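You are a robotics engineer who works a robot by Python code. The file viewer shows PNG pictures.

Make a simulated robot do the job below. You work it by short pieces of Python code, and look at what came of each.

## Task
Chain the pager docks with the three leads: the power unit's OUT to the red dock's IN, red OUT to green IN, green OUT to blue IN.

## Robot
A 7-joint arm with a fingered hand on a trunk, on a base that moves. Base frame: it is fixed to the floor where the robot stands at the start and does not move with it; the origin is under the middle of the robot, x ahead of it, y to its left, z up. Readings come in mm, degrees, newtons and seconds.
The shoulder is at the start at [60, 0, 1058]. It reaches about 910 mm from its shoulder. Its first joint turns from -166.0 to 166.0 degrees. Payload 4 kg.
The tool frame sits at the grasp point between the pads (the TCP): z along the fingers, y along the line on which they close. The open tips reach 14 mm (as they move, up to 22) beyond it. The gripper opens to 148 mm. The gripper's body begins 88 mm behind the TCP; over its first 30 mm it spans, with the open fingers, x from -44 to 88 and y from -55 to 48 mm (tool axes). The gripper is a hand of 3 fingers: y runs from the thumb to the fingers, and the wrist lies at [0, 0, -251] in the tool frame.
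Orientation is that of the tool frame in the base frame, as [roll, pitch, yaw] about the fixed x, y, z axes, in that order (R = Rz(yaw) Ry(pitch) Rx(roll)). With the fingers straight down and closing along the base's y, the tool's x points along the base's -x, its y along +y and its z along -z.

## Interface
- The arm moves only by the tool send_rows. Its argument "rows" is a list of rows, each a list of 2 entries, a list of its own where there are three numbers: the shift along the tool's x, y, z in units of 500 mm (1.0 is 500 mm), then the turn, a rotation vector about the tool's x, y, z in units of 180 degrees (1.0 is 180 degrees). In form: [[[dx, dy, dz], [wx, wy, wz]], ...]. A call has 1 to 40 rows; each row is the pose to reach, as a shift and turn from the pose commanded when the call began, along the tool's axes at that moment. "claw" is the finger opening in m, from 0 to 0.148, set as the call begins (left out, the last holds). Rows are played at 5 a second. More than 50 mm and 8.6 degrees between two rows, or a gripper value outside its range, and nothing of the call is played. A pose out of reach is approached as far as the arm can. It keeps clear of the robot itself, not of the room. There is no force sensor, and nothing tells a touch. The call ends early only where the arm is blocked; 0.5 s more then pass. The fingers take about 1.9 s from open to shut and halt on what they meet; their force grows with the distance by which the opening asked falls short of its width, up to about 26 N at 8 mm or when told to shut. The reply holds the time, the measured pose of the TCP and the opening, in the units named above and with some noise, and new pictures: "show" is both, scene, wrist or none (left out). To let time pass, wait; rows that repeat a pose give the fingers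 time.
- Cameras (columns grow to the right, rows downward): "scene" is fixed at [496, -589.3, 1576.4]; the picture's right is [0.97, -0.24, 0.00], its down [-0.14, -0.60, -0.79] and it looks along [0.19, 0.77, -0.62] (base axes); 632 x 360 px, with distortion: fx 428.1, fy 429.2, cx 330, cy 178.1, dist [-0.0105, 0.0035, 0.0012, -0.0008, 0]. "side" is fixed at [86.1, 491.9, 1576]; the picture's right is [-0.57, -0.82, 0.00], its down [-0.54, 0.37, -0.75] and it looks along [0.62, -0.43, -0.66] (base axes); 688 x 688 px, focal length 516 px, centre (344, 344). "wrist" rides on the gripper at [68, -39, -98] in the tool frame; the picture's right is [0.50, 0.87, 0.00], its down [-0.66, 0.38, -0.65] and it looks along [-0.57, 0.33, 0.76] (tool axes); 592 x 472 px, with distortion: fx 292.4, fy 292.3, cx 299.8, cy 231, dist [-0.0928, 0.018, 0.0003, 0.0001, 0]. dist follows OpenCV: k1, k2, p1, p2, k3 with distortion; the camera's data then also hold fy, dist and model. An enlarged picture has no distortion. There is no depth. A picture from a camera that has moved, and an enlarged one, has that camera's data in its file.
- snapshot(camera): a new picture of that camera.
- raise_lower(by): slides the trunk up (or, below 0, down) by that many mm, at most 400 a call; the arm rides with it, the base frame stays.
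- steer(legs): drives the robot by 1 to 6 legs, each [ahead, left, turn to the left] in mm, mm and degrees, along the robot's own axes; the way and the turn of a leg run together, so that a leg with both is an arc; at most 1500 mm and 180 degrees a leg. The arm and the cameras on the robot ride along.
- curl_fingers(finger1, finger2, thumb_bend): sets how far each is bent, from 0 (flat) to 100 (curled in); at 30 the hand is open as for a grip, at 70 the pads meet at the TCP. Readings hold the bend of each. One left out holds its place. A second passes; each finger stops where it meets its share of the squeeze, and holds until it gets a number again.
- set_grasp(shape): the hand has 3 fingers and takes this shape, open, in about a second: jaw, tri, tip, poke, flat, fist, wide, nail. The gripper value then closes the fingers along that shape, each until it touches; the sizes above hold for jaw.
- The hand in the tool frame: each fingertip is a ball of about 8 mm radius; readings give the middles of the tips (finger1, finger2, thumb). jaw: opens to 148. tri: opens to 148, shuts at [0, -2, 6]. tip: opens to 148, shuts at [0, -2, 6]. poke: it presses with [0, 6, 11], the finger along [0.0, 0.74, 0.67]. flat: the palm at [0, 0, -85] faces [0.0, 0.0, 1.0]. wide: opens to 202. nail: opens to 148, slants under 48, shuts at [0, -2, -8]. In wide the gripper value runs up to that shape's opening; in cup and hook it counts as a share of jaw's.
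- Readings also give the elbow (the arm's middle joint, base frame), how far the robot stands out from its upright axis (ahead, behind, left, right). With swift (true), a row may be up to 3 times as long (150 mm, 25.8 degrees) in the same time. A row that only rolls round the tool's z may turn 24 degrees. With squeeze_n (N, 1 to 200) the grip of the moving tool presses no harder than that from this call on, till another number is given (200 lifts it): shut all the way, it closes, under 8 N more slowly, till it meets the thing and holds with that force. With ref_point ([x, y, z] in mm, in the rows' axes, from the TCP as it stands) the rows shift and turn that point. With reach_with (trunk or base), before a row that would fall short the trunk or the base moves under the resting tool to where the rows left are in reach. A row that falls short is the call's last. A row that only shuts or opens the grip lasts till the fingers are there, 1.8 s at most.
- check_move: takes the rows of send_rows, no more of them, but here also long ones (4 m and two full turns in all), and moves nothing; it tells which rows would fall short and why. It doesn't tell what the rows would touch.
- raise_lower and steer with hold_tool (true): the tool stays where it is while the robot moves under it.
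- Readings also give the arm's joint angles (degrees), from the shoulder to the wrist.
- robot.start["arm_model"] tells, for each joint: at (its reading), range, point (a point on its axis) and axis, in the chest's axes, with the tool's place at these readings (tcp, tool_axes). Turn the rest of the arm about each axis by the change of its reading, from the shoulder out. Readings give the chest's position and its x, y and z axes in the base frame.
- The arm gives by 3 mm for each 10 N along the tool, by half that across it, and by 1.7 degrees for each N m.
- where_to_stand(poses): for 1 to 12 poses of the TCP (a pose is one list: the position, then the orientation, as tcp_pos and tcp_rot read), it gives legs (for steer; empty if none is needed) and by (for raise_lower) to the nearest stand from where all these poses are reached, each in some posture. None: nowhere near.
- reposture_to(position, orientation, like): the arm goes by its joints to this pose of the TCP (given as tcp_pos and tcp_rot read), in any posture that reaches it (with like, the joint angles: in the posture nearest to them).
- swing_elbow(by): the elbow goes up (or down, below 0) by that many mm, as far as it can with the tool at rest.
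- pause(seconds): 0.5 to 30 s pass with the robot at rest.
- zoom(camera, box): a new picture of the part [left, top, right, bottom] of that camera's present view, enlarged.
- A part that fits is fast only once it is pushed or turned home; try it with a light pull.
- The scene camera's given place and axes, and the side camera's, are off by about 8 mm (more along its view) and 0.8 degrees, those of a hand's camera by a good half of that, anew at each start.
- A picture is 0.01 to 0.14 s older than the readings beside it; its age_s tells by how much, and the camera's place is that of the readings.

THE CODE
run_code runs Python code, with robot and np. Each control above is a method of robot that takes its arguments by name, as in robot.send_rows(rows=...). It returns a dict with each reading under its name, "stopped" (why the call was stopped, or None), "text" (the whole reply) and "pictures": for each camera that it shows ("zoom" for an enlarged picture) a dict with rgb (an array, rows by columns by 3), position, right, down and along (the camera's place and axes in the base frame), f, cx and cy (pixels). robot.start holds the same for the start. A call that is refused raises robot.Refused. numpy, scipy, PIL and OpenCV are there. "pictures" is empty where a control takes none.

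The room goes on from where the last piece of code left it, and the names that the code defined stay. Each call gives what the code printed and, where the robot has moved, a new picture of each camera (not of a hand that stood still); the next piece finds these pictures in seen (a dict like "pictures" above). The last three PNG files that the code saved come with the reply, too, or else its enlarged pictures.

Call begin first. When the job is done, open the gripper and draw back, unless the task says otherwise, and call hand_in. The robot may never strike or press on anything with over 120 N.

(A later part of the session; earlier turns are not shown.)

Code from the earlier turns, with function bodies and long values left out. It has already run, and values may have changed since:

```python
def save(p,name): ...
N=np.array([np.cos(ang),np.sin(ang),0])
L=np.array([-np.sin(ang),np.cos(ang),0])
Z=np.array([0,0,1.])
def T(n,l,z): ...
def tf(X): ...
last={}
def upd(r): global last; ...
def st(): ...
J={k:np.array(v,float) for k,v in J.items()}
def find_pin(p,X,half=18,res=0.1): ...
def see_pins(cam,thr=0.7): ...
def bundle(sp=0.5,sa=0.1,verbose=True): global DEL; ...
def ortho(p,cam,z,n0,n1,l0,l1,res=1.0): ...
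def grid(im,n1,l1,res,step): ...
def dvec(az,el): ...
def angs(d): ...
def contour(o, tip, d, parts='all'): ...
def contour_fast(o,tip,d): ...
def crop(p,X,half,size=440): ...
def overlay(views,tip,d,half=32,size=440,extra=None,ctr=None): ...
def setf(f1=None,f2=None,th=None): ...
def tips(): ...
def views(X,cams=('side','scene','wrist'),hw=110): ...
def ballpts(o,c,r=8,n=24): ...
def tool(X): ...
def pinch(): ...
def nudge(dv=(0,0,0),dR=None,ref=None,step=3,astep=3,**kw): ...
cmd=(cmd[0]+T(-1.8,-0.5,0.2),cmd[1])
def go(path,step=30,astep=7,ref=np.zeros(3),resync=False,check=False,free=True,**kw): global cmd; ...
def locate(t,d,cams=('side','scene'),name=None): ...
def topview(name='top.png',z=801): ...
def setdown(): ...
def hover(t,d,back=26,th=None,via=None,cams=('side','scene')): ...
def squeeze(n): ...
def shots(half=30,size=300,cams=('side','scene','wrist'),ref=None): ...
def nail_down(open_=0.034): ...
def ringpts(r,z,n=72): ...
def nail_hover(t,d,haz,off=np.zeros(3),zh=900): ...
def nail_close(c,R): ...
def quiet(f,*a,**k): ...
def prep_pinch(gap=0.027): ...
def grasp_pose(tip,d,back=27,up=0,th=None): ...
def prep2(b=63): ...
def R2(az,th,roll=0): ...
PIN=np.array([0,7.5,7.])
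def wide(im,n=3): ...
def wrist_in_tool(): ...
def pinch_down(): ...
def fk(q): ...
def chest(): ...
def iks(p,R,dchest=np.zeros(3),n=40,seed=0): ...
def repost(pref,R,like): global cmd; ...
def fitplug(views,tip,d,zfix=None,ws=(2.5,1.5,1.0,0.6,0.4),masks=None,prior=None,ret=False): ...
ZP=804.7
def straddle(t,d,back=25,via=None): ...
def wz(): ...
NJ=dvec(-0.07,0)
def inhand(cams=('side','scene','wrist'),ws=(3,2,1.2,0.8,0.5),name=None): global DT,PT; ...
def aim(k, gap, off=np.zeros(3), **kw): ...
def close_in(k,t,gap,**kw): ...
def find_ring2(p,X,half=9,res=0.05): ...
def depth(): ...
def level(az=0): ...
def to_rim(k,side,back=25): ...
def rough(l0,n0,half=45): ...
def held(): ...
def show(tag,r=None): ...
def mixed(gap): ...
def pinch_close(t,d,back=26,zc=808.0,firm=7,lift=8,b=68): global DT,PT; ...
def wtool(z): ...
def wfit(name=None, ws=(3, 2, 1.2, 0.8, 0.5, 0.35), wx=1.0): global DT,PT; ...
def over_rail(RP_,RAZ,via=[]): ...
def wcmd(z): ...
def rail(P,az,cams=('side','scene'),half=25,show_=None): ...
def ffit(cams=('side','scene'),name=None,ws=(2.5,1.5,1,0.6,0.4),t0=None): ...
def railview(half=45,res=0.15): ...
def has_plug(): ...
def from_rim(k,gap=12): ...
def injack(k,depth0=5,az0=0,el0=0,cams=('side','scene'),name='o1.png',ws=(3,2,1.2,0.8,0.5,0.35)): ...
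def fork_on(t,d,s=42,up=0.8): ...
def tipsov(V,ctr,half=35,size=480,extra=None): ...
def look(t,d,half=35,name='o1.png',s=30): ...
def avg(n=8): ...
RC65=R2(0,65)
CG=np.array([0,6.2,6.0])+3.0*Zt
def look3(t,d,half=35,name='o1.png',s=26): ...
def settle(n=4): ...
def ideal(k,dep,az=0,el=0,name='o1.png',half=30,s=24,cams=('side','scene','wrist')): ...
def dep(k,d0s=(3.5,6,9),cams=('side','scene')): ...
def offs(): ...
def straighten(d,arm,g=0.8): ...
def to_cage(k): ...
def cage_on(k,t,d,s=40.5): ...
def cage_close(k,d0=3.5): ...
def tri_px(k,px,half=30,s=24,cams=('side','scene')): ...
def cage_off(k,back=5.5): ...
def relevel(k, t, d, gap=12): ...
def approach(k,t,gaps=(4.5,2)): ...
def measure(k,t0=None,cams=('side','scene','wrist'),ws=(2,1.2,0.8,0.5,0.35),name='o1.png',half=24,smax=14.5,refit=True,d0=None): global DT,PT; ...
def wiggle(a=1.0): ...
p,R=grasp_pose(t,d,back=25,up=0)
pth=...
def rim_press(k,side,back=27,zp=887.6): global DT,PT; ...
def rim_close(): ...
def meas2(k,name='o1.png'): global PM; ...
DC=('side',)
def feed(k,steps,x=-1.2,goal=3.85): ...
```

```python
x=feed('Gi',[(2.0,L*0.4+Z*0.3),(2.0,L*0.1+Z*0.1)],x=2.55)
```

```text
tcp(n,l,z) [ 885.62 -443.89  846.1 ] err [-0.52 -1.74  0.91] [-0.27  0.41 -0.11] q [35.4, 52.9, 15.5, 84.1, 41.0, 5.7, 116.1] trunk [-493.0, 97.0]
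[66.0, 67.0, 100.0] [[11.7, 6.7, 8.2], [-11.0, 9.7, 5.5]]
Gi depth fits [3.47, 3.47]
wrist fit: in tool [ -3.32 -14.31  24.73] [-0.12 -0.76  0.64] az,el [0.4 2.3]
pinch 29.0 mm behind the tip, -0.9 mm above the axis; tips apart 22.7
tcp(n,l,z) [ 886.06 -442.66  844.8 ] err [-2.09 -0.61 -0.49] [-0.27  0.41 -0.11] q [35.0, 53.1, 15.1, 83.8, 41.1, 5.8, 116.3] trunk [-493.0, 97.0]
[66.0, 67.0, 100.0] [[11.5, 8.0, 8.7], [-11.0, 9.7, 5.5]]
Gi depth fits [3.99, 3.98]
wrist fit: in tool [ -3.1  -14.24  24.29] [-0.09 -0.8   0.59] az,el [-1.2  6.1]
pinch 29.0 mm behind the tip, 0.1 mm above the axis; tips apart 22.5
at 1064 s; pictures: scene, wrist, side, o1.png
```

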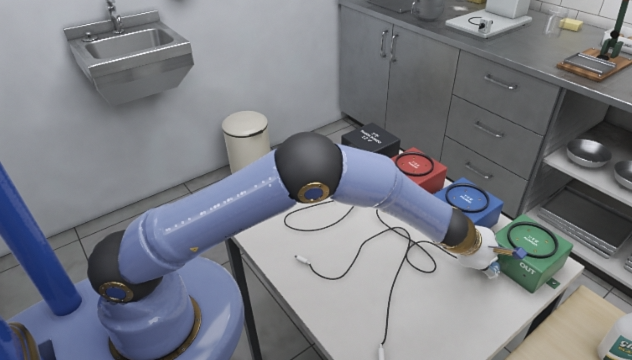

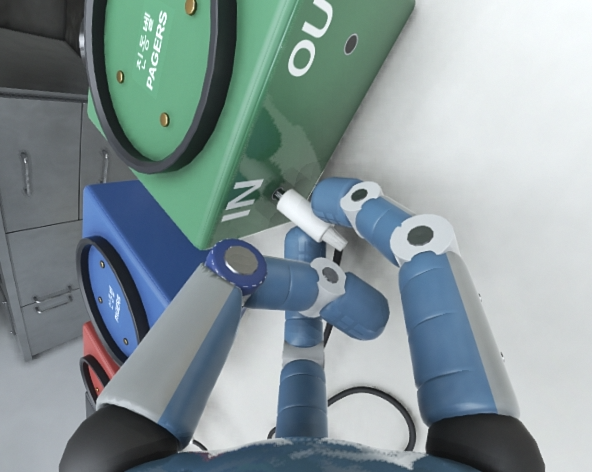

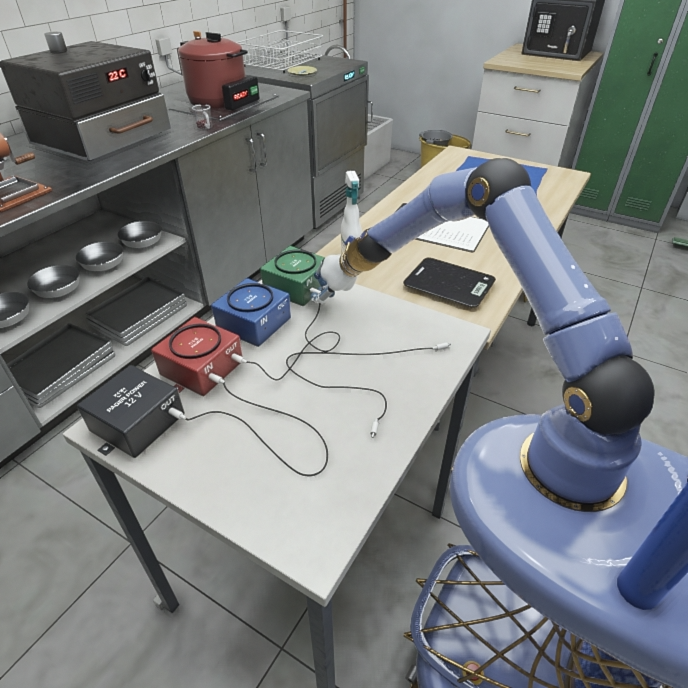

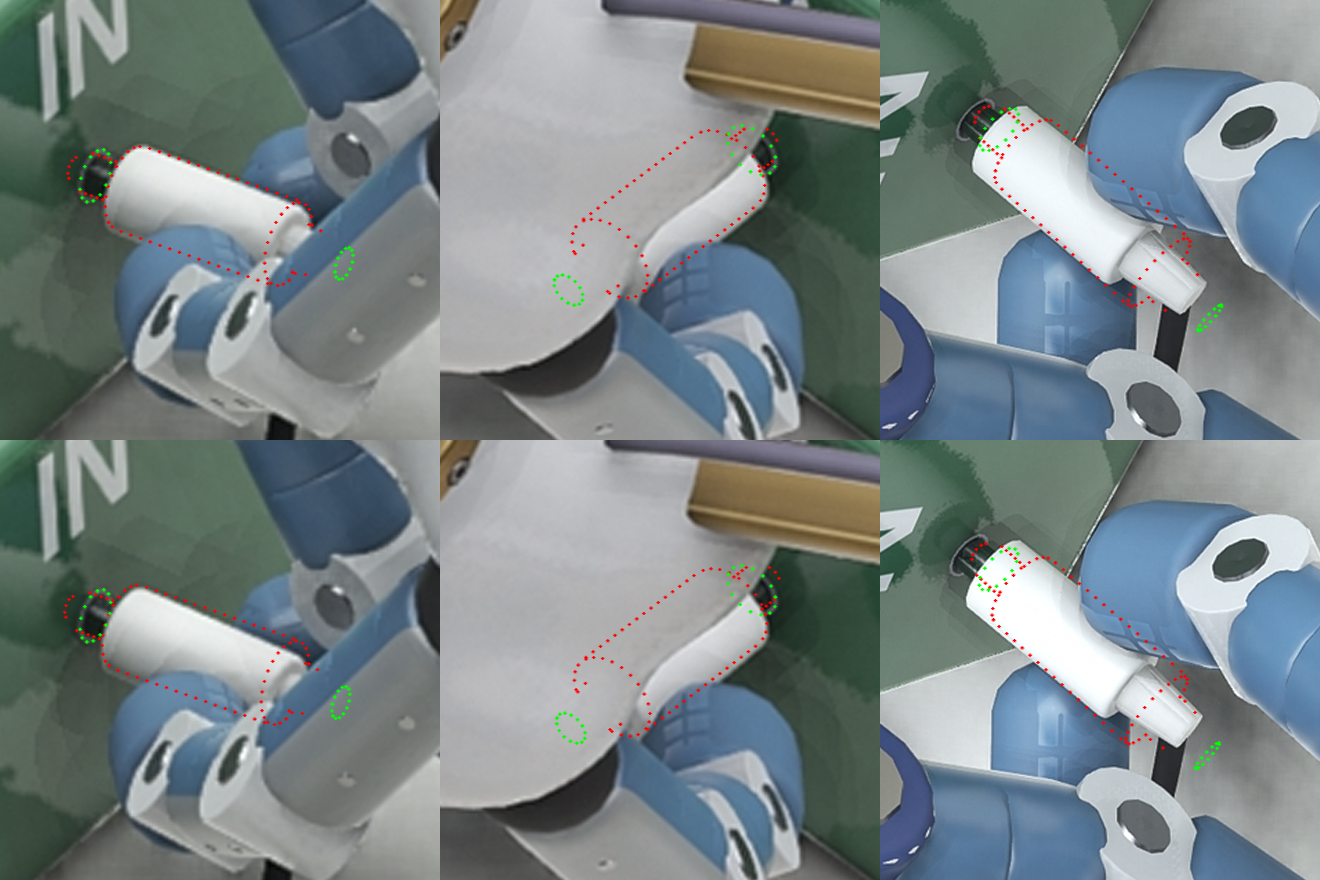

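```python
nudge(-NJ*1.0+Z*0.7,free=False)
setf(61.5,61.5); settle()
o=dep('Gi',(3.8,3.2),cams=DC)
a=ideal('Gi',o[0],0,5,name=None)
if to_cage('Gi'):
    t,d,im=injack('Gi',o[0],0,5,name=None)
    save(np.vstack([a,ideal('Gi',(t-J['Gi'])@NJ,*angs(d),name=None)]),'o1.png')
```

```text
bend [61.0, 61.0, 99.0] tips [[20.3, 12.9, 6.5], [-21.7, 12.6, 5.8], [-0.3, 27.9, -38.3]]
bend [61.0, 61.0, 100.0] [[20.3, 12.9, 6.5], [-21.4, 12.8, 6.1], [-0.3, 27.9, -38.3]]
Gi depth fits [4.05, 4.04]
every row is in reach
fingertips at the last pose, as now bent (base frame): [[945.0, -88.0, 885.0], [928.0, -49.0, 885.0], [894.0, -87.0, 889.0]]
tcp(n,l,z) [ 826.45 -443.05  899.7 ] err [-0.15  0.06  1.14] [-0.14  0.14 -0.35] q [80.6, 72.1, 66.1, 107.5, 8.8, -18.3, 101.5] trunk [-493.0, 97.0]
bend [62.0, 62.0, 60.0] [[20.7, 12.5, 5.5], [-19.7, 12.4, 5.7], [0.2, -26.3, 5.9]]
Gi depth 4.23 az,el [0.1 2.3] axis at the face [-0.   -0.02 -0.03]
at 1076 s; pictures: scene, wrist, side, o1.png
```

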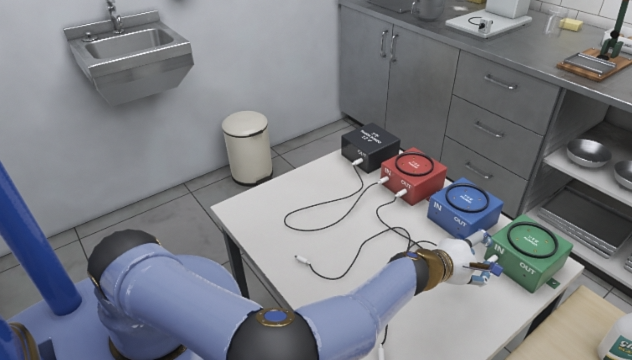

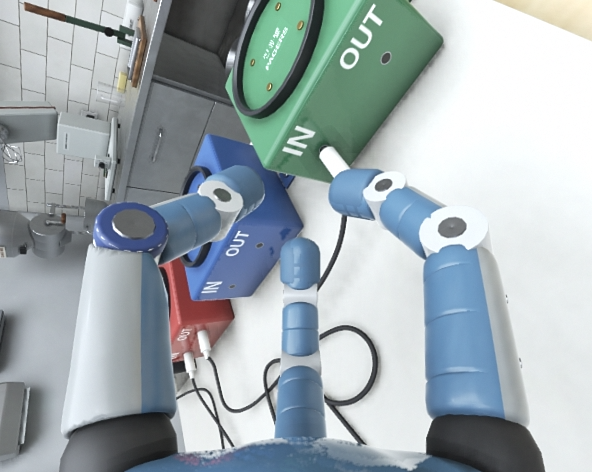

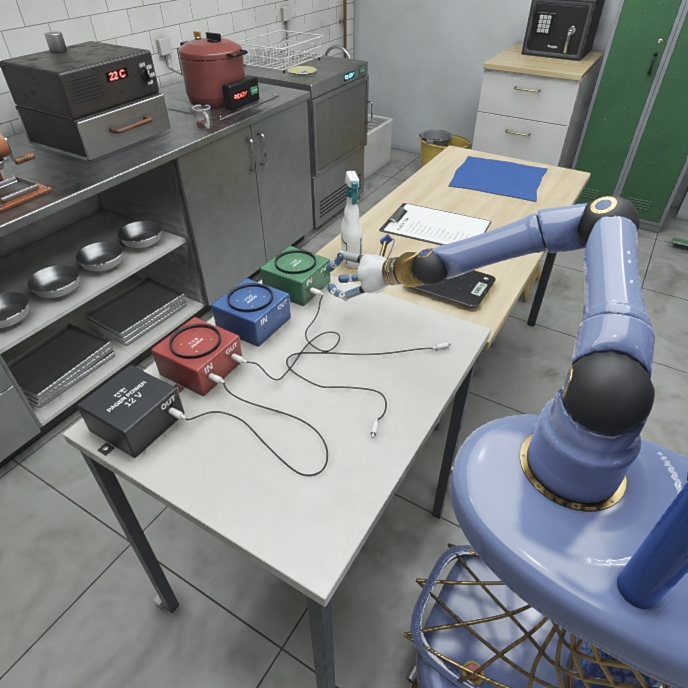

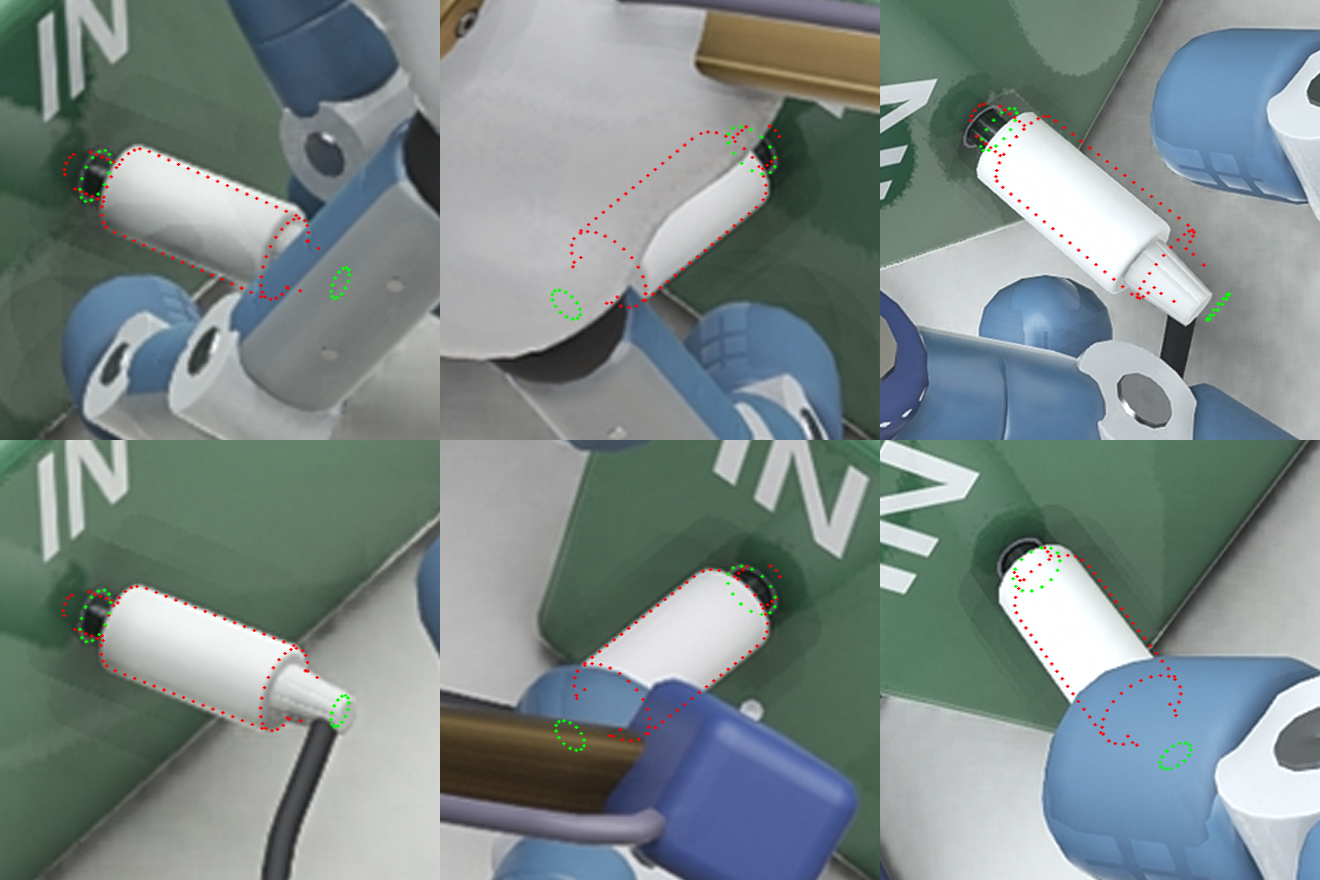

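```python
print('elbow',tf(np.array(last['elbow'])))
cage_on('Gi',t,d,s=40); print('elbow',tf(np.array(last['elbow'])))
a=ideal('Gi',4.2,*angs(d),name=None)
b=cage_close('Gi',4.2); save(np.vstack([a,b]),'o1.png')
```

```text
elbow [ 313.3  -502.25 1145.7 ]
every row is in reach
fingertips at the last pose, as now bent (base frame): [[982.0, -70.0, 826.0], [965.0, -34.0, 826.0], [989.0, -45.0, 862.0]]
tcp(n,l,z) [ 867.35 -442.87  839.6 ] err [ 0.1   0.24 -0.38] [-0.07  0.07  0.14] q [74.0, 82.3, 64.1, 96.5, 4.8, -17.0, 98.7] trunk [-493.0, 97.0]
elbow [ 352.61 -505.42 1085.9 ]
bend [68.0, 67.0, 66.0] [[10.4, 5.8, 5.8], [-10.9, 6.3, 6.3], [0.8, -16.2, 5.8]]
bend [68.0, 68.0, 68.0] [[11.2, 4.4, 5.7], [-10.9, 6.3, 6.3], [0.1, -12.2, 6.0]]
tcp(n,l,z) [ 867.4  -443.01  841.8 ] err [-0.23  0.08  0.17] [ 0.2 -0.1 -0.2] q [74.1, 82.2, 64.3, 96.7, 5.0, -17.3, 98.9] trunk [-493.0, 97.0]
at 1089 s; pictures: scene, wrist, side, o1.png
```

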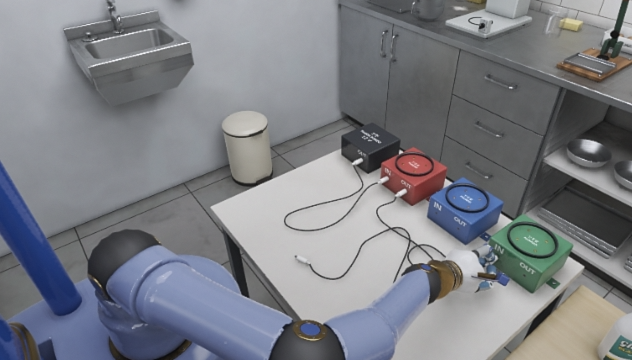

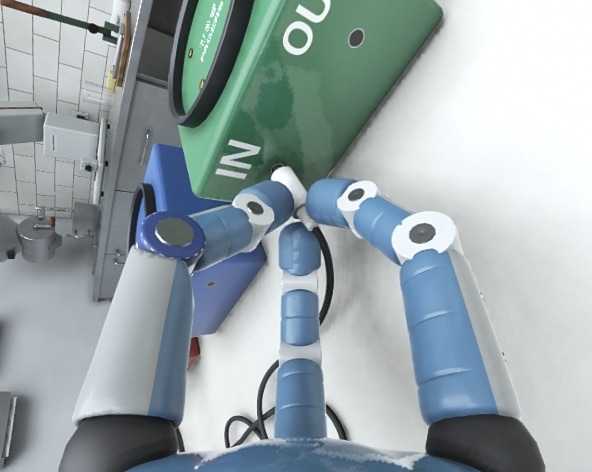

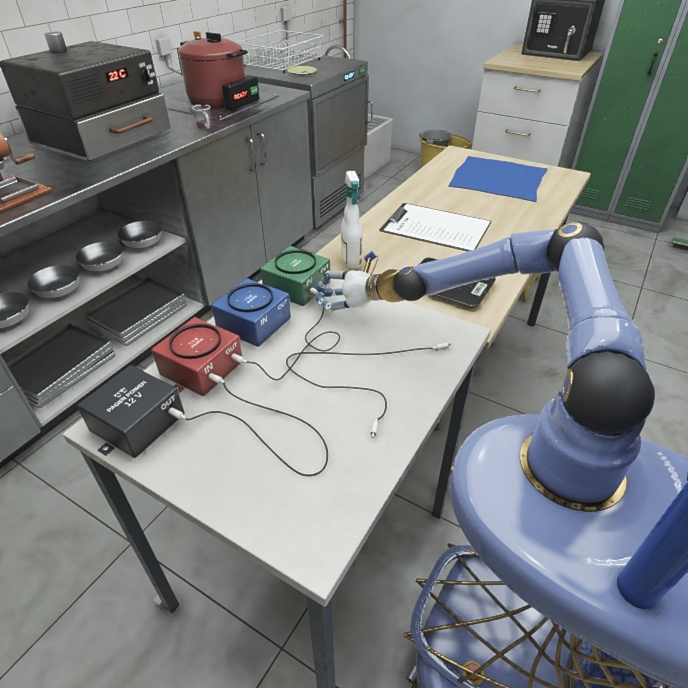

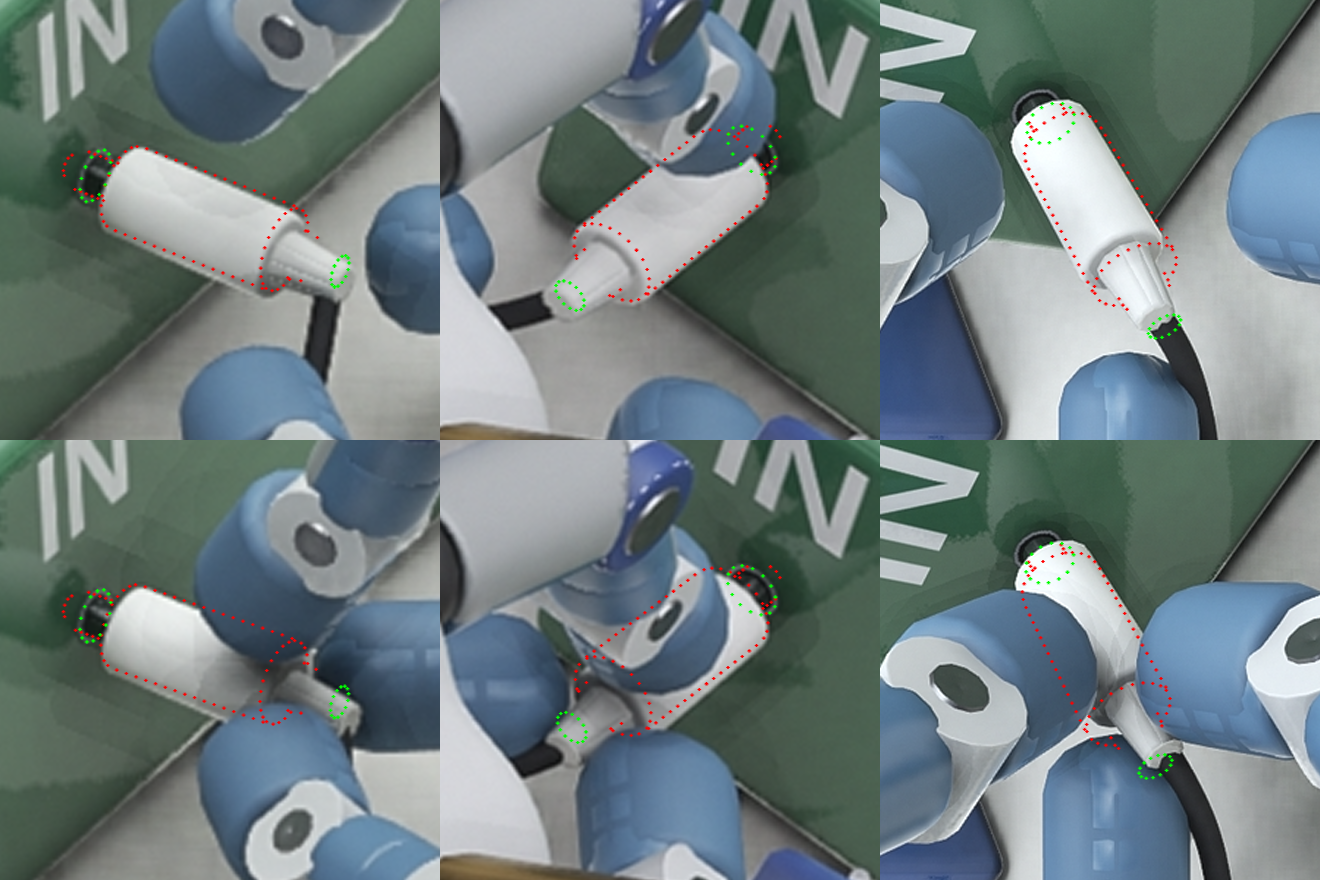

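```python
nudge(Z*2.4+N*1.0,ref=CG,free=False,step=1.2,squeeze_n=26); setf(70,70,69.2); st(); o=dep('Gi',(4.2,5.5),cams=DC)
ims=[ideal('Gi',o[0],name=None)]
nudge(N*5.0,ref=CG,free=False,step=1.3); st(); print(last['bend'],last['fingertips']); o=dep('Gi',(5,6.5,8),cams=DC)
ims.append(ideal('Gi',o[1],name=None)); save(np.vstack(ims),'o1.png')
```

```text
bend [68.0, 68.0, 69.0] tips [[8.8, 3.8, 8.3], [-9.6, 3.8, 7.2], [-0.3, -9.3, 6.3]]
tcp(n,l,z) [ 867.67 -442.9   845.1 ] err [-0.97  0.18  1.07] [ 0.2 -0.  -0.2] q [74.0, 81.7, 64.2, 96.8, 5.5, -17.3, 99.0] trunk [-493.0, 97.0]
Gi depth fits [4.21, 4.21]
tcp(n,l,z) [ 870.09 -442.88  845.5 ] err [-3.55  0.2   1.47] [ 0.3  0.1 -0.2] q [73.3, 81.7, 64.0, 95.8, 5.9, -16.8, 99.0] trunk [-493.0, 97.0]
[68.0, 69.0, 69.0] [[10.4, 4.4, 5.6], [-8.4, 5.0, 5.9], [0.1, -10.1, 6.9]]
Gi depth fits [4.97, 4.97, 4.97]
at 1092 s; pictures: scene, wrist, side, o1.png
```

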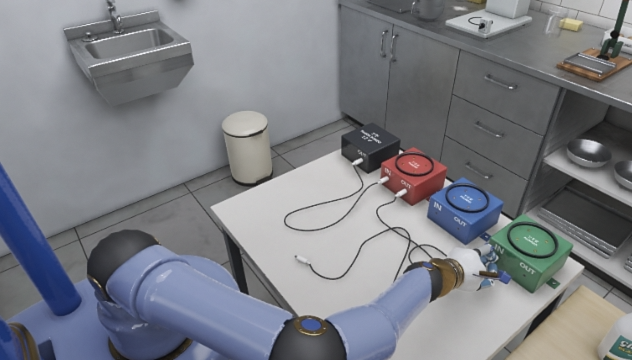

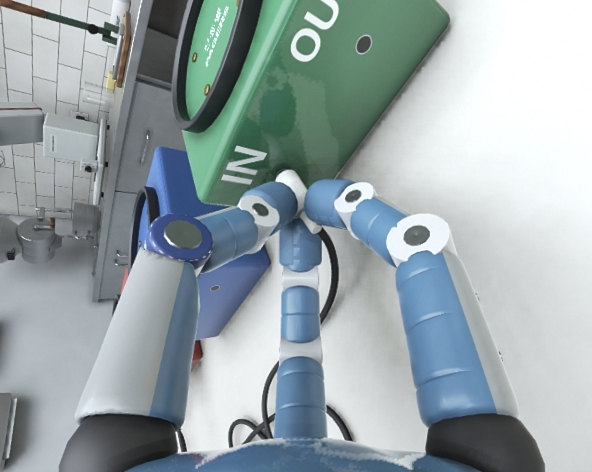

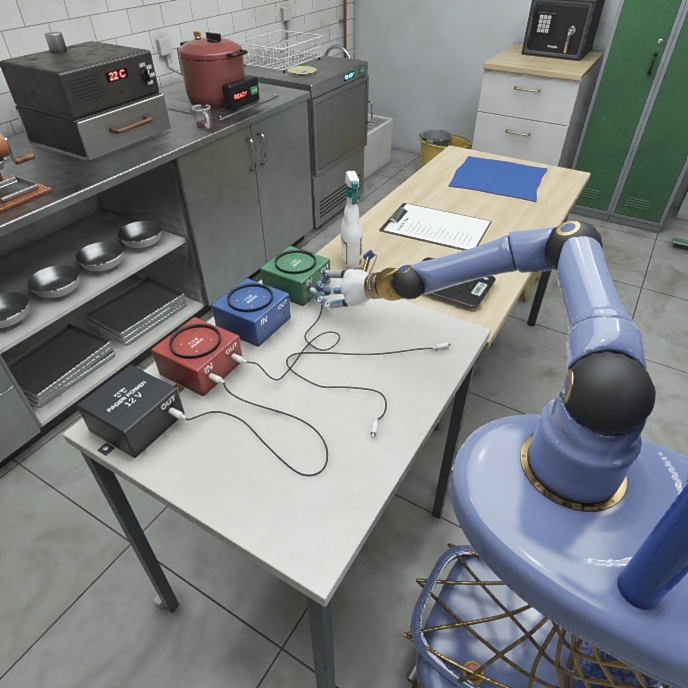

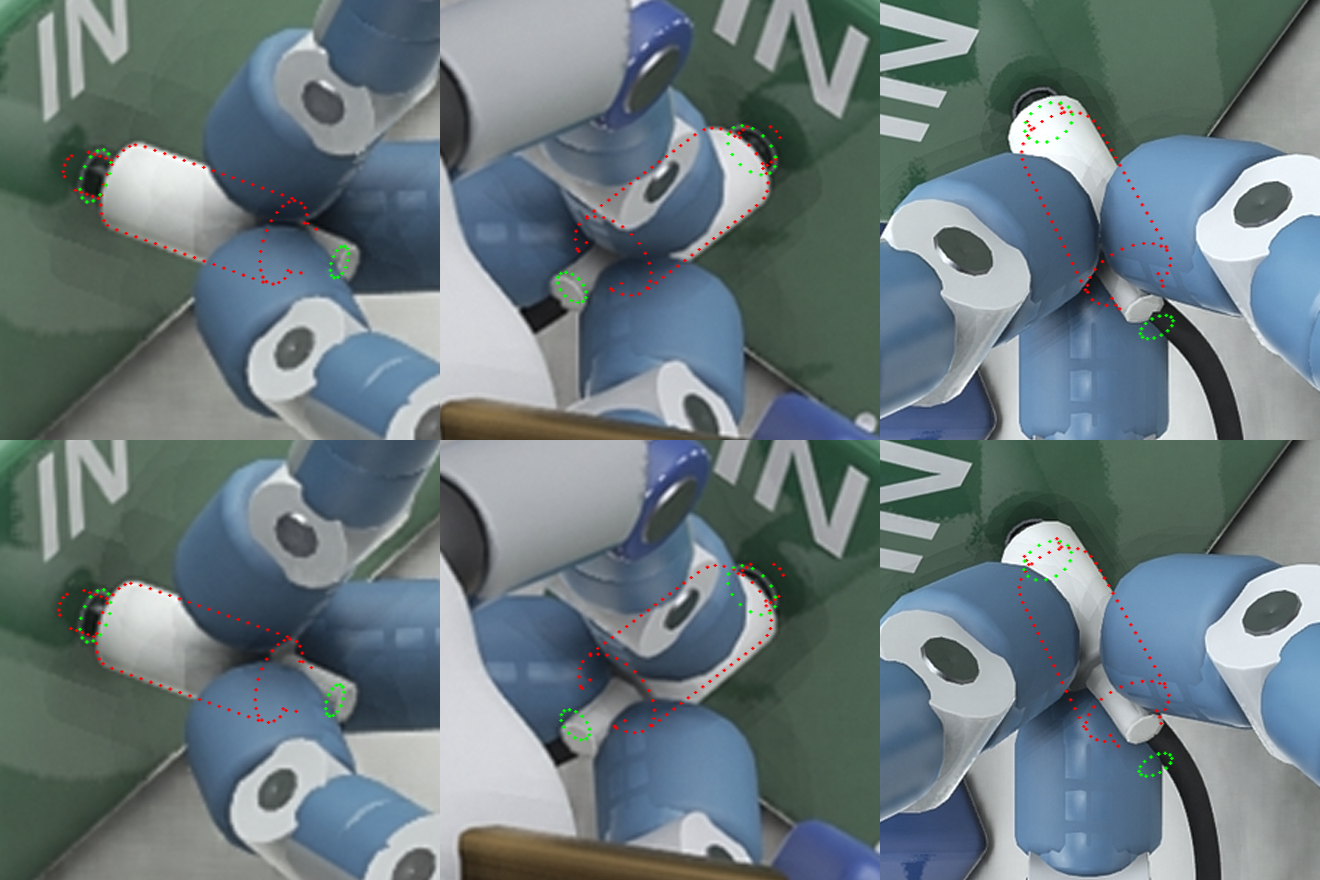

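```python
nudge(N*3.0+L*0.9,ref=CG,free=False,step=1.3); st(); print(last['bend'],last['fingertips']); o=dep('Gi',(5,6.5,8),cams=DC)
ims=[ideal('Gi',o[1],name=None)]
wiggle(0.9); o=dep('Gi',(6,7.5,9),cams=DC)
ims.append(ideal('Gi',o[1],name=None)); save(np.vstack(ims),'o1.png')
```

```text
tcp(n,l,z) [ 873.49 -443.85  845.4 ] err [-3.15 -1.67  1.37] [ 0.3  0.1 -0.2] q [72.8, 81.7, 64.0, 95.4, 6.1, -16.8, 99.0] trunk [-493.0, 97.0]
[68.0, 69.0, 69.0] [[10.4, 4.4, 5.6], [-7.4, 4.4, 6.7], [0.2, -11.3, 7.5]]
Gi depth fits [8.13, 8.13, 8.13]
tcp(n,l,z) [ 873.77 -443.21  846.3 ] err [-2.87 -1.03  2.27] [ 0.3 -0.  -0.2] q [72.8, 81.6, 64.0, 95.4, 6.2, -16.9, 99.0] trunk [-493.0, 97.0]
[68.0, 69.0, 69.0] [[10.4, 4.4, 5.6], [-9.0, 4.0, 6.5], [0.2, -11.3, 7.5]]
Gi depth fits [6.79, 8.62, 9.0]
at 1095 s; pictures: scene, wrist, side, o1.png
```

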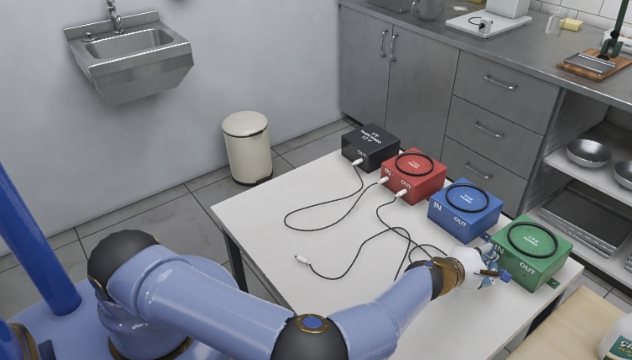

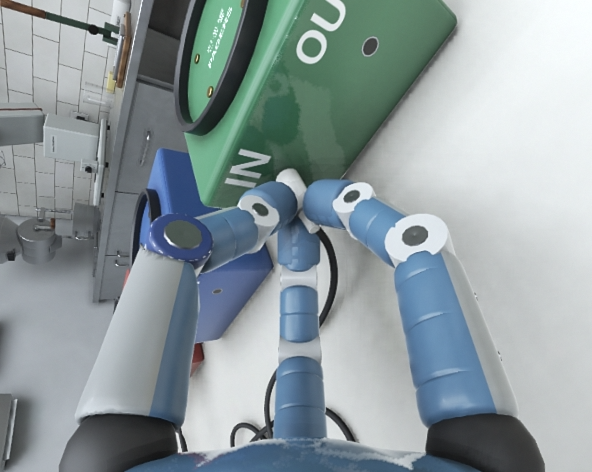

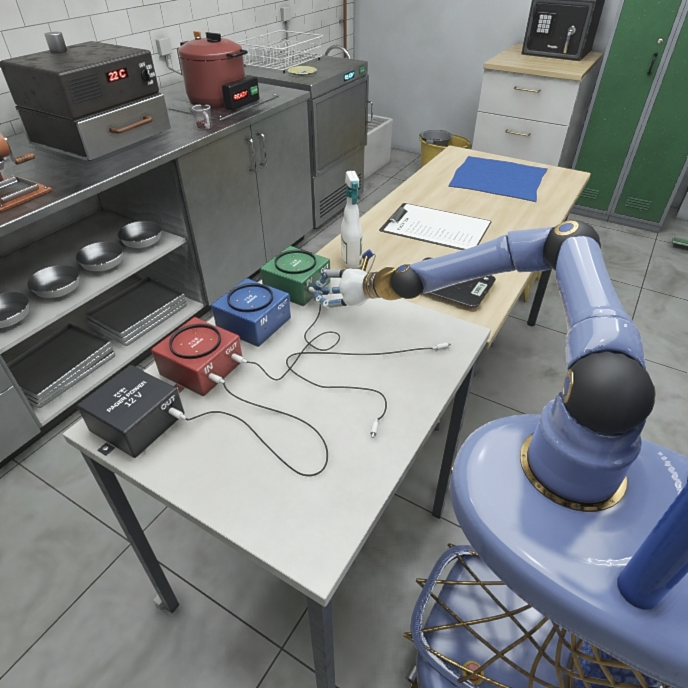

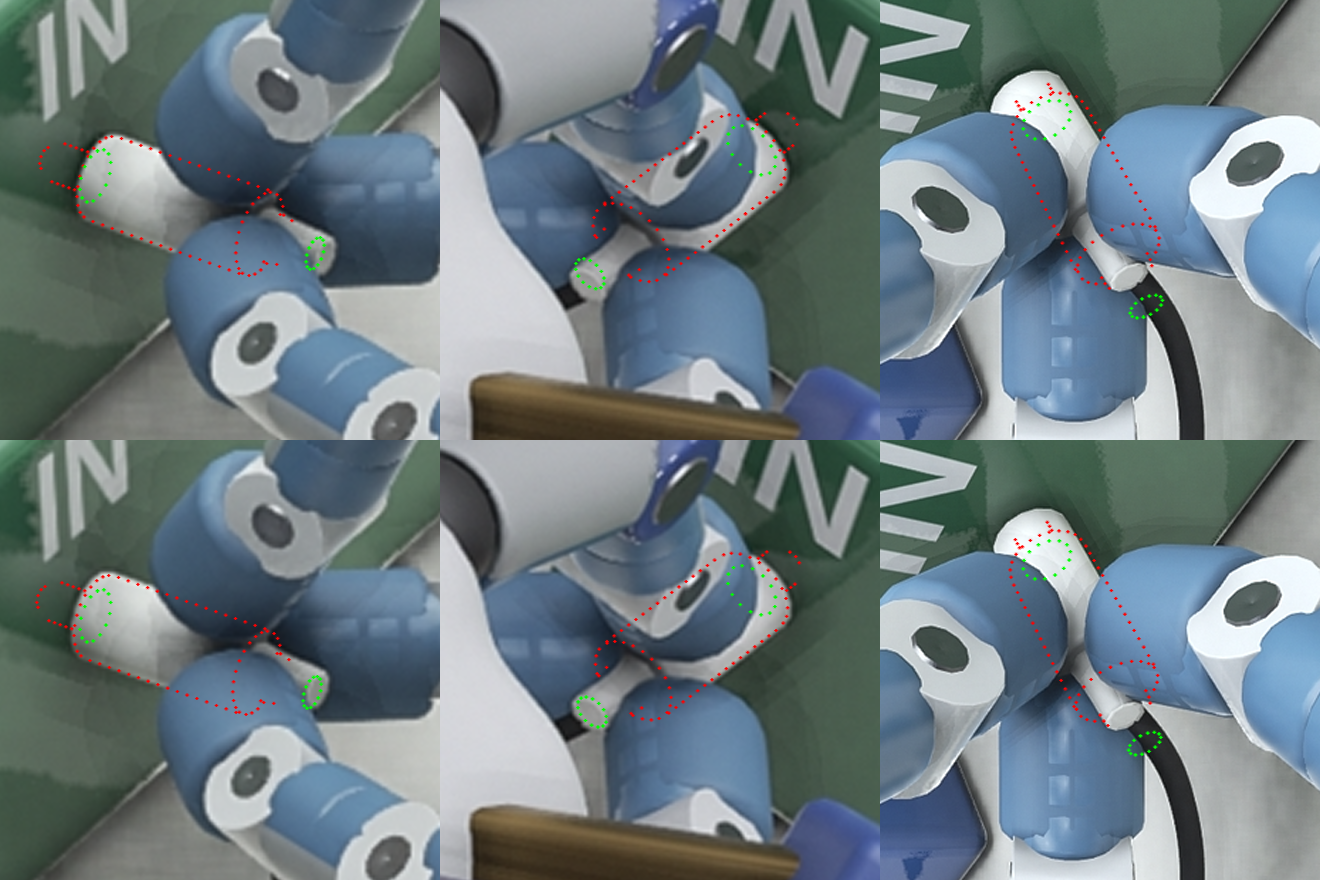

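```python
nudge(N*3.0,ref=CG,free=False,step=1.3); st(); wiggle(0.6); o=dep('Gi',(8.6,9.3),cams=DC)
a=ideal('Gi',9.3,name='o2.png')
cage_off('Gi',back=5.0)
```

```text
off by [-5.89 -1.57  0.77] 0.4 None
tcp(n,l,z) [ 873.75 -443.75  844.8 ] err [-5.89 -1.57  0.77] [ 0.3  0.1 -0.2] q [72.5, 81.7, 63.9, 95.0, 6.3, -16.6, 98.9] trunk [-493.0, 97.0]
off by [-6.55 -0.84  1.07] 0.4 None
tcp(n,l,z) [ 873.09 -443.02  845.1 ] err [-6.55 -0.84  1.07] [ 0.3  0.1 -0.3] q [72.6, 81.5, 63.9, 95.1, 6.4, -16.7, 99.0] trunk [-493.0, 97.0]
[68.0, 68.0, 69.0] [[9.0, 4.3, 7.5], [-9.6, 5.5, 7.5], [0.9, -10.1, 5.8]]
Gi depth fits [8.6, 9.3]
tcp(n,l,z) [ 873.16 -442.61  844.7 ] err [-1.48 -0.43  0.67] [ 0.2 -0.  -0.3] q [73.0, 81.7, 64.1, 95.6, 6.1, -17.0, 98.8] trunk [-493.0, 97.0]
bend [61.0, 61.0, 60.0] [[21.3, 12.3, 5.9], [-20.8, 12.1, 5.7], [-0.1, -25.9, 6.6]]
tcp(n,l,z) [ 794.21 -442.93  924.2 ] err [-0.32 -0.56  0.13] [ 0.14 -0.07 -0.14] q [87.0, 68.7, 69.1, 113.7, 11.0, -17.4, 100.6] trunk [-493.0, 97.0]
Gi depth 9.49 az,el [-0.4  0.6] axis at the face [-0.   -0.02  0.01]
at 1102 s; pictures: scene, wrist, side, o2.png, o1.png
```

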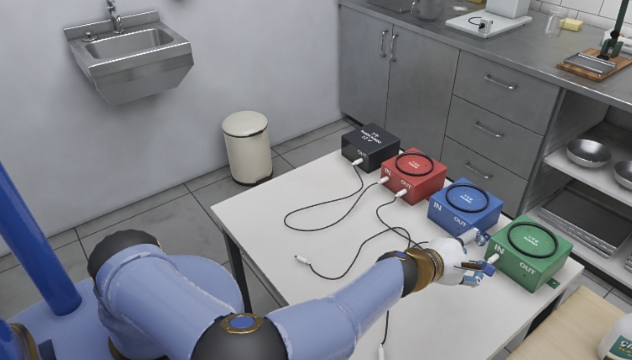

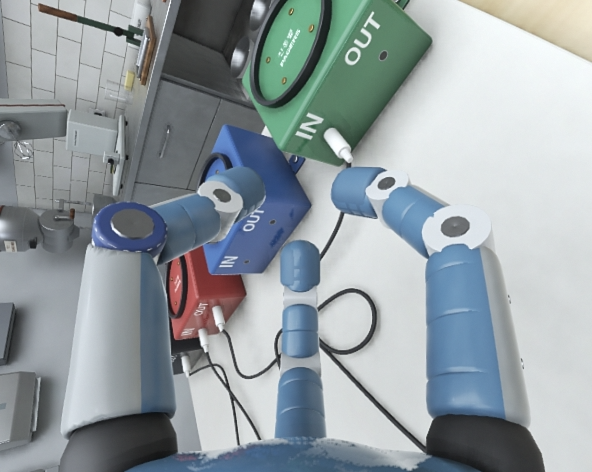

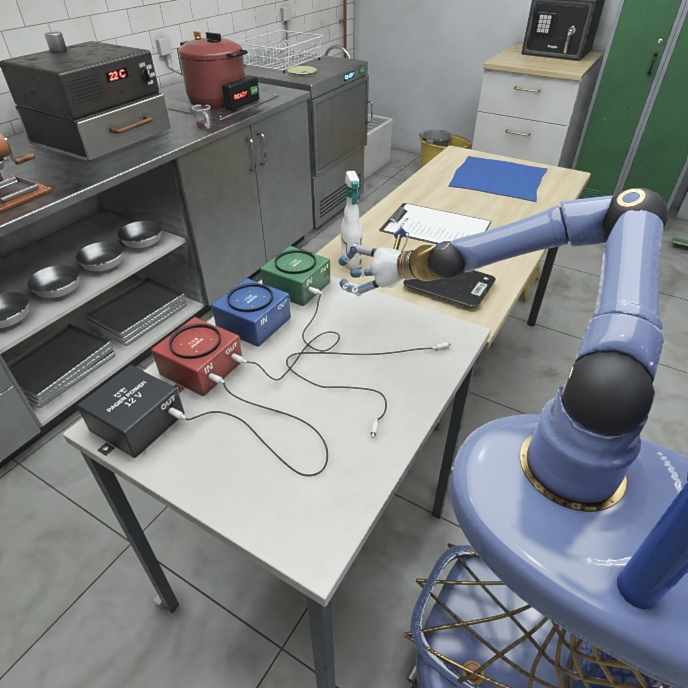

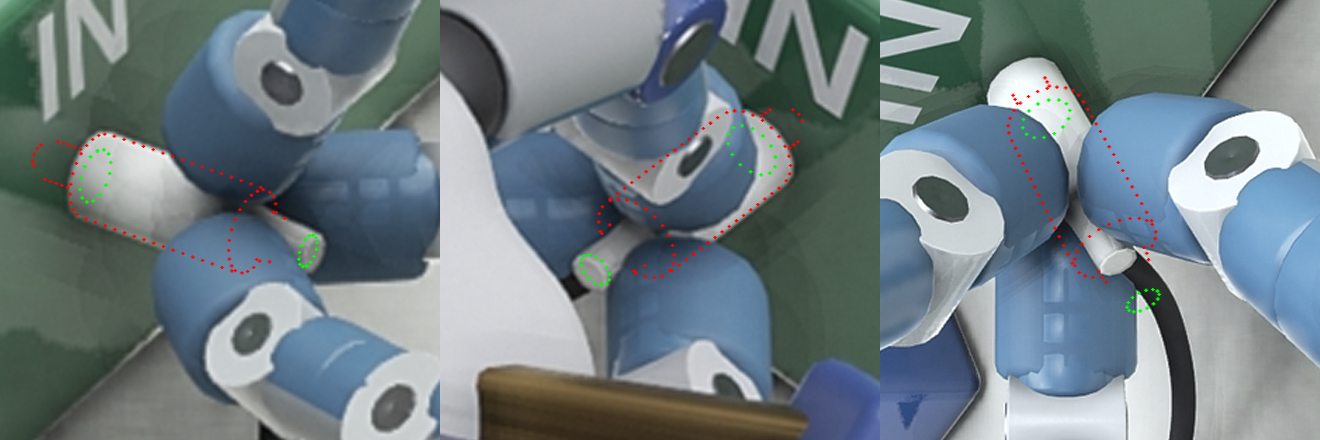

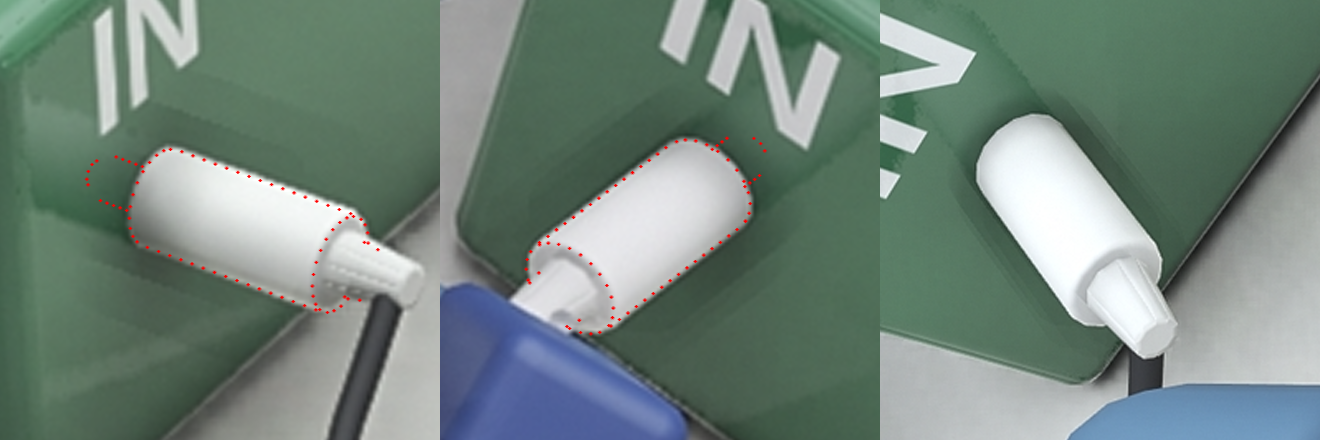

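```python
go([(T(800,-470,1020),R2(0,55))],ref=PIN,step=25); st(); print('elbow',tf(np.array(last['elbow'])))
topview()
for k in ('Po','Ri','Ro','Gi'): quiet(lambda:None); t_,d_,_=injack(k,9.3,0,0,name=None)
```

```text
tcp(n,l,z) [ 797.76 -469.14 1030.4 ] err [-0.61  0.65  0.18] [ 0.21  0.07 -0.07] q [76.3, 36.6, 53.1, 101.8, 29.9, 10.0, 110.7] trunk [-493.0, 97.0]
elbow [ 310.32 -394.63 1314.7 ]
Po depth 9.29 az,el [ 0.8 -0.3] axis at the face [0.   0.05 0.09]
Ri depth 10.29 az,el [2.5 2. ] axis at the face [ 0.    0.01 -0.  ]
Ro depth 11.25 az,el [2.8 5.2] axis at the face [-0.   -0.    0.01]
Gi depth 9.45 az,el [-0.4  0.6] axis at the face [-0.   -0.02  0.01]
at 1104 s; pictures: scene, wrist, side, top.png
```

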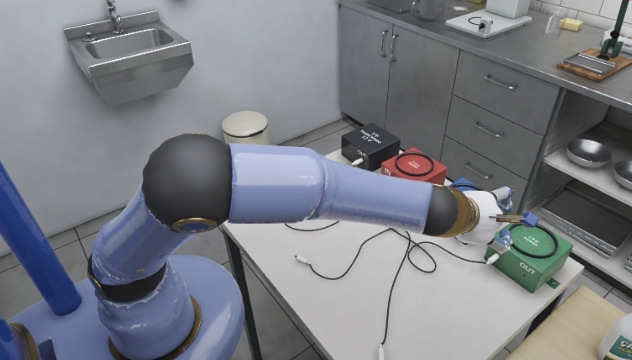

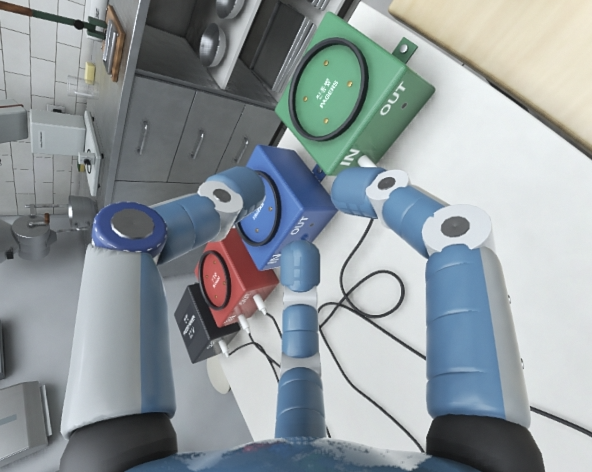

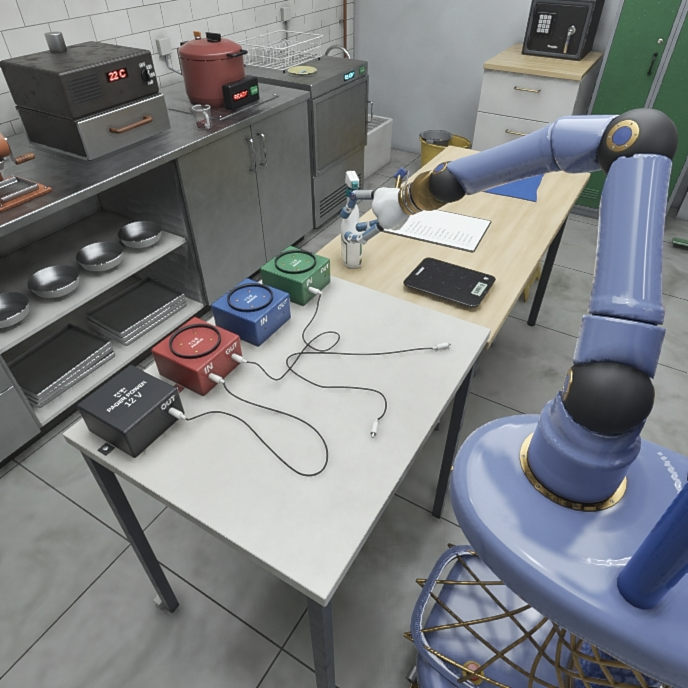

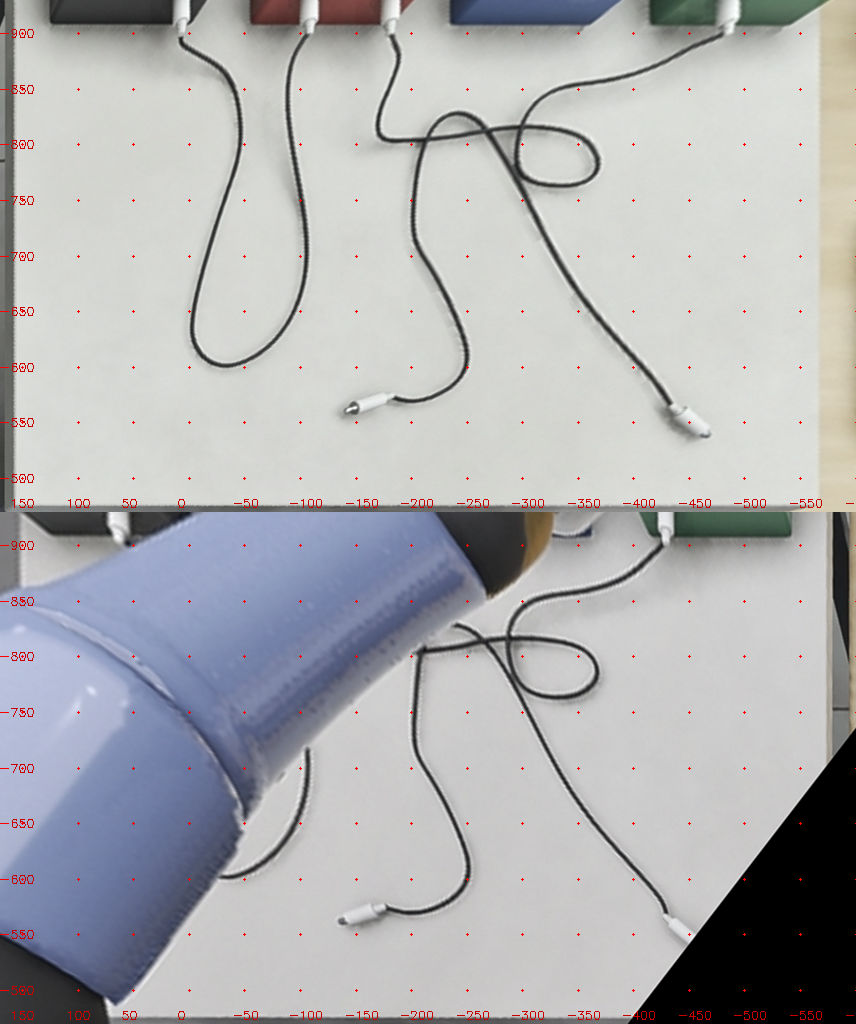

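```python
rough(-455,550)
t,d,im=locate(T(539,-466,ZP),dvec(-128,0),cams=('side',),name='o1.png')
p,R=grasp_pose(t,d,back=25,up=0)
pth=[(T(720,-460,980),R2(-50,42)),(T(620,-450,950),R2(-100,42)),(p+Z*100-d*10,R),(p+Z*3,R),(p+Z*15,R),(T(640,-480,825),R2(-100,42)),(T(760,-500,825),R2(-50,42)),(T(830,-510,830),R2(0,42)),(T(860,-470,895),R2(0,42)),(T(971,-428,895),R2(0,42)),(T(860,-428,895),R2(0,42)),(T(885,-513,837),R2(0,42)),(T(830,-513,890),RC65),(T(880,-513,837),RC65)]
print(go(pth[:5],ref=PIN,check=True)); print(go(pth[:9],ref=PIN,check=True))
for q in iks(p-R@PIN,R): print(np.round(q))
```

```text
Traceback (most recent call last):
  File "code189", line 2, in <module>
    rough(-455,550)
    ~~~~~^^^^^^^^^^
  File "code60", line 5, in rough
    save(np.hstack([grid(ortho(p,cam,ZP,n0-half,n0+half,l0-half,l0+half,0.18),n0+half,l0+half,0.18,10) for p,cam in [(a,'side'),(b,'scene')]]),'o2.png')
                         ~~~~~^^^^^^^^^^^^^^^^^^^^^^^^^^^^^^^^^^^^^^^^^^^^^^^
  File "code13", line 8, in ortho
    uv=proj(fix(p,cam),P.reshape(-1,3)).reshape(A.shape+(2,)).astype(np.float32)-0.5
            ~~~^^^^^^^
  File "code9", line 8, in fix
    C=np.stack([p['right'],p['down'],p['along']],1)
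                ~^^^^^^^^^
TypeError: 'NoneType' object is not subscriptable
at 1104 s; pictures: 3077_zoom.png
```

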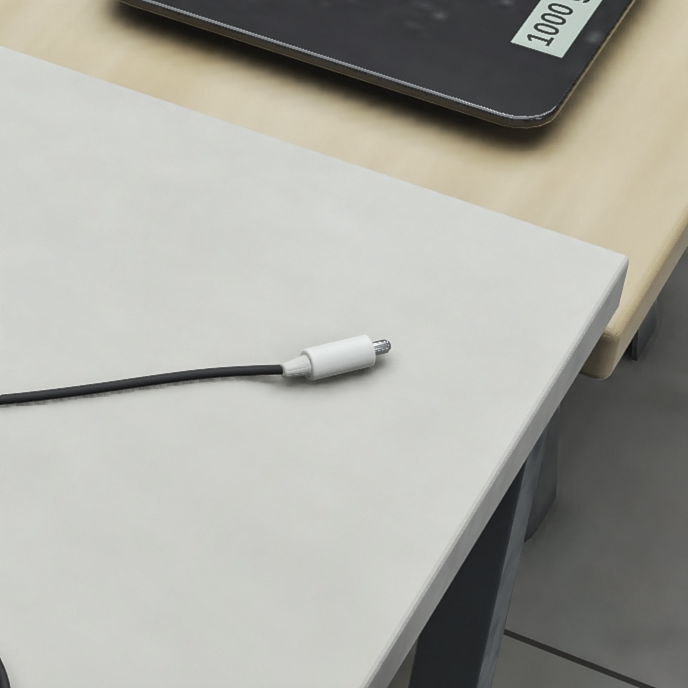

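```python
t,d,im=locate(T(540,-463,ZP),dvec(-128,0),cams=('side',),name='o1.png')
p,R=grasp_pose(t,d,back=25,up=0)
pth=[(T(720,-460,980),R2(-50,42)),(T(620,-450,950),R2(-100,42)),(p+Z*100-d*10,R),(p+Z*3,R),(p+Z*15,R),(T(640,-480,825),R2(-100,42)),(T(760,-500,825),R2(-50,42)),(T(830,-510,830),R2(0,42)),(T(860,-470,895),R2(0,42)),(T(971,-428,895),R2(0,42)),(T(860,-428,895),R2(0,42)),(T(885,-513,837),R2(0,42)),(T(830,-513,890),RC65),(T(880,-513,837),RC65)]
print(go(pth[:5],ref=PIN,check=True)); print(go(pth[:9],ref=PIN,check=True))
for q in iks(p-R@PIN,R): print(np.round(q))
```

```text
plug [ 535.74 -463.23  804.7 ] [-129.9    0. ]
every row is in reach
fingertips at the last pose, as now bent (base frame): [[666.0, -171.0, 817.0], [707.0, -183.0, 817.0], [679.0, -204.0, 843.0]]
every row is in reach
fingertips at the last pose, as now bent (base frame): [[982.0, -101.0, 893.0], [965.0, -62.0, 893.0], [1000.0, -70.0, 918.0]]
[-28.  67. -60. 107.  20.  47. -84.]
[ -28.   67.  -60.  107. -160.  -47.   96.]
[-18.  56. -45. 107.  -3.  45. -65.]
[ -7.  50. -30. 107. 158. -47. 130.]
[ -7.  50. -30. 107. -22.  47. -50.]
[  4.  46. -15. 107. 144. -52. 141.]
[  4.  46. -15. 107. -36.  52. -39.]
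[ 16.  45.   0. 107. 133. -58. 150.]
[ 16.  45.   0. 107. -47.  58. -30.]
[ 28.  46.  15. 107. 124. -65. 156.]
[ 28.  46.  15. 107. -56.  65. -24.]
[ 40.  50.  30. 107. 116. -73. 161.]
[ 40.  50.  30. 107. -64.  73. -19.]
[ 50.  56.  45. 107. 107. -83. 165.]
[ 50.  56.  45. 107. -73.  83. -15.]
[ 60.  67.  60. 107.  97. -97. 168.]
[ 60.  67.  60. 107. -83.  97. -12.]
at 1104 s; pictures: scene, wrist, side, o1.png
```

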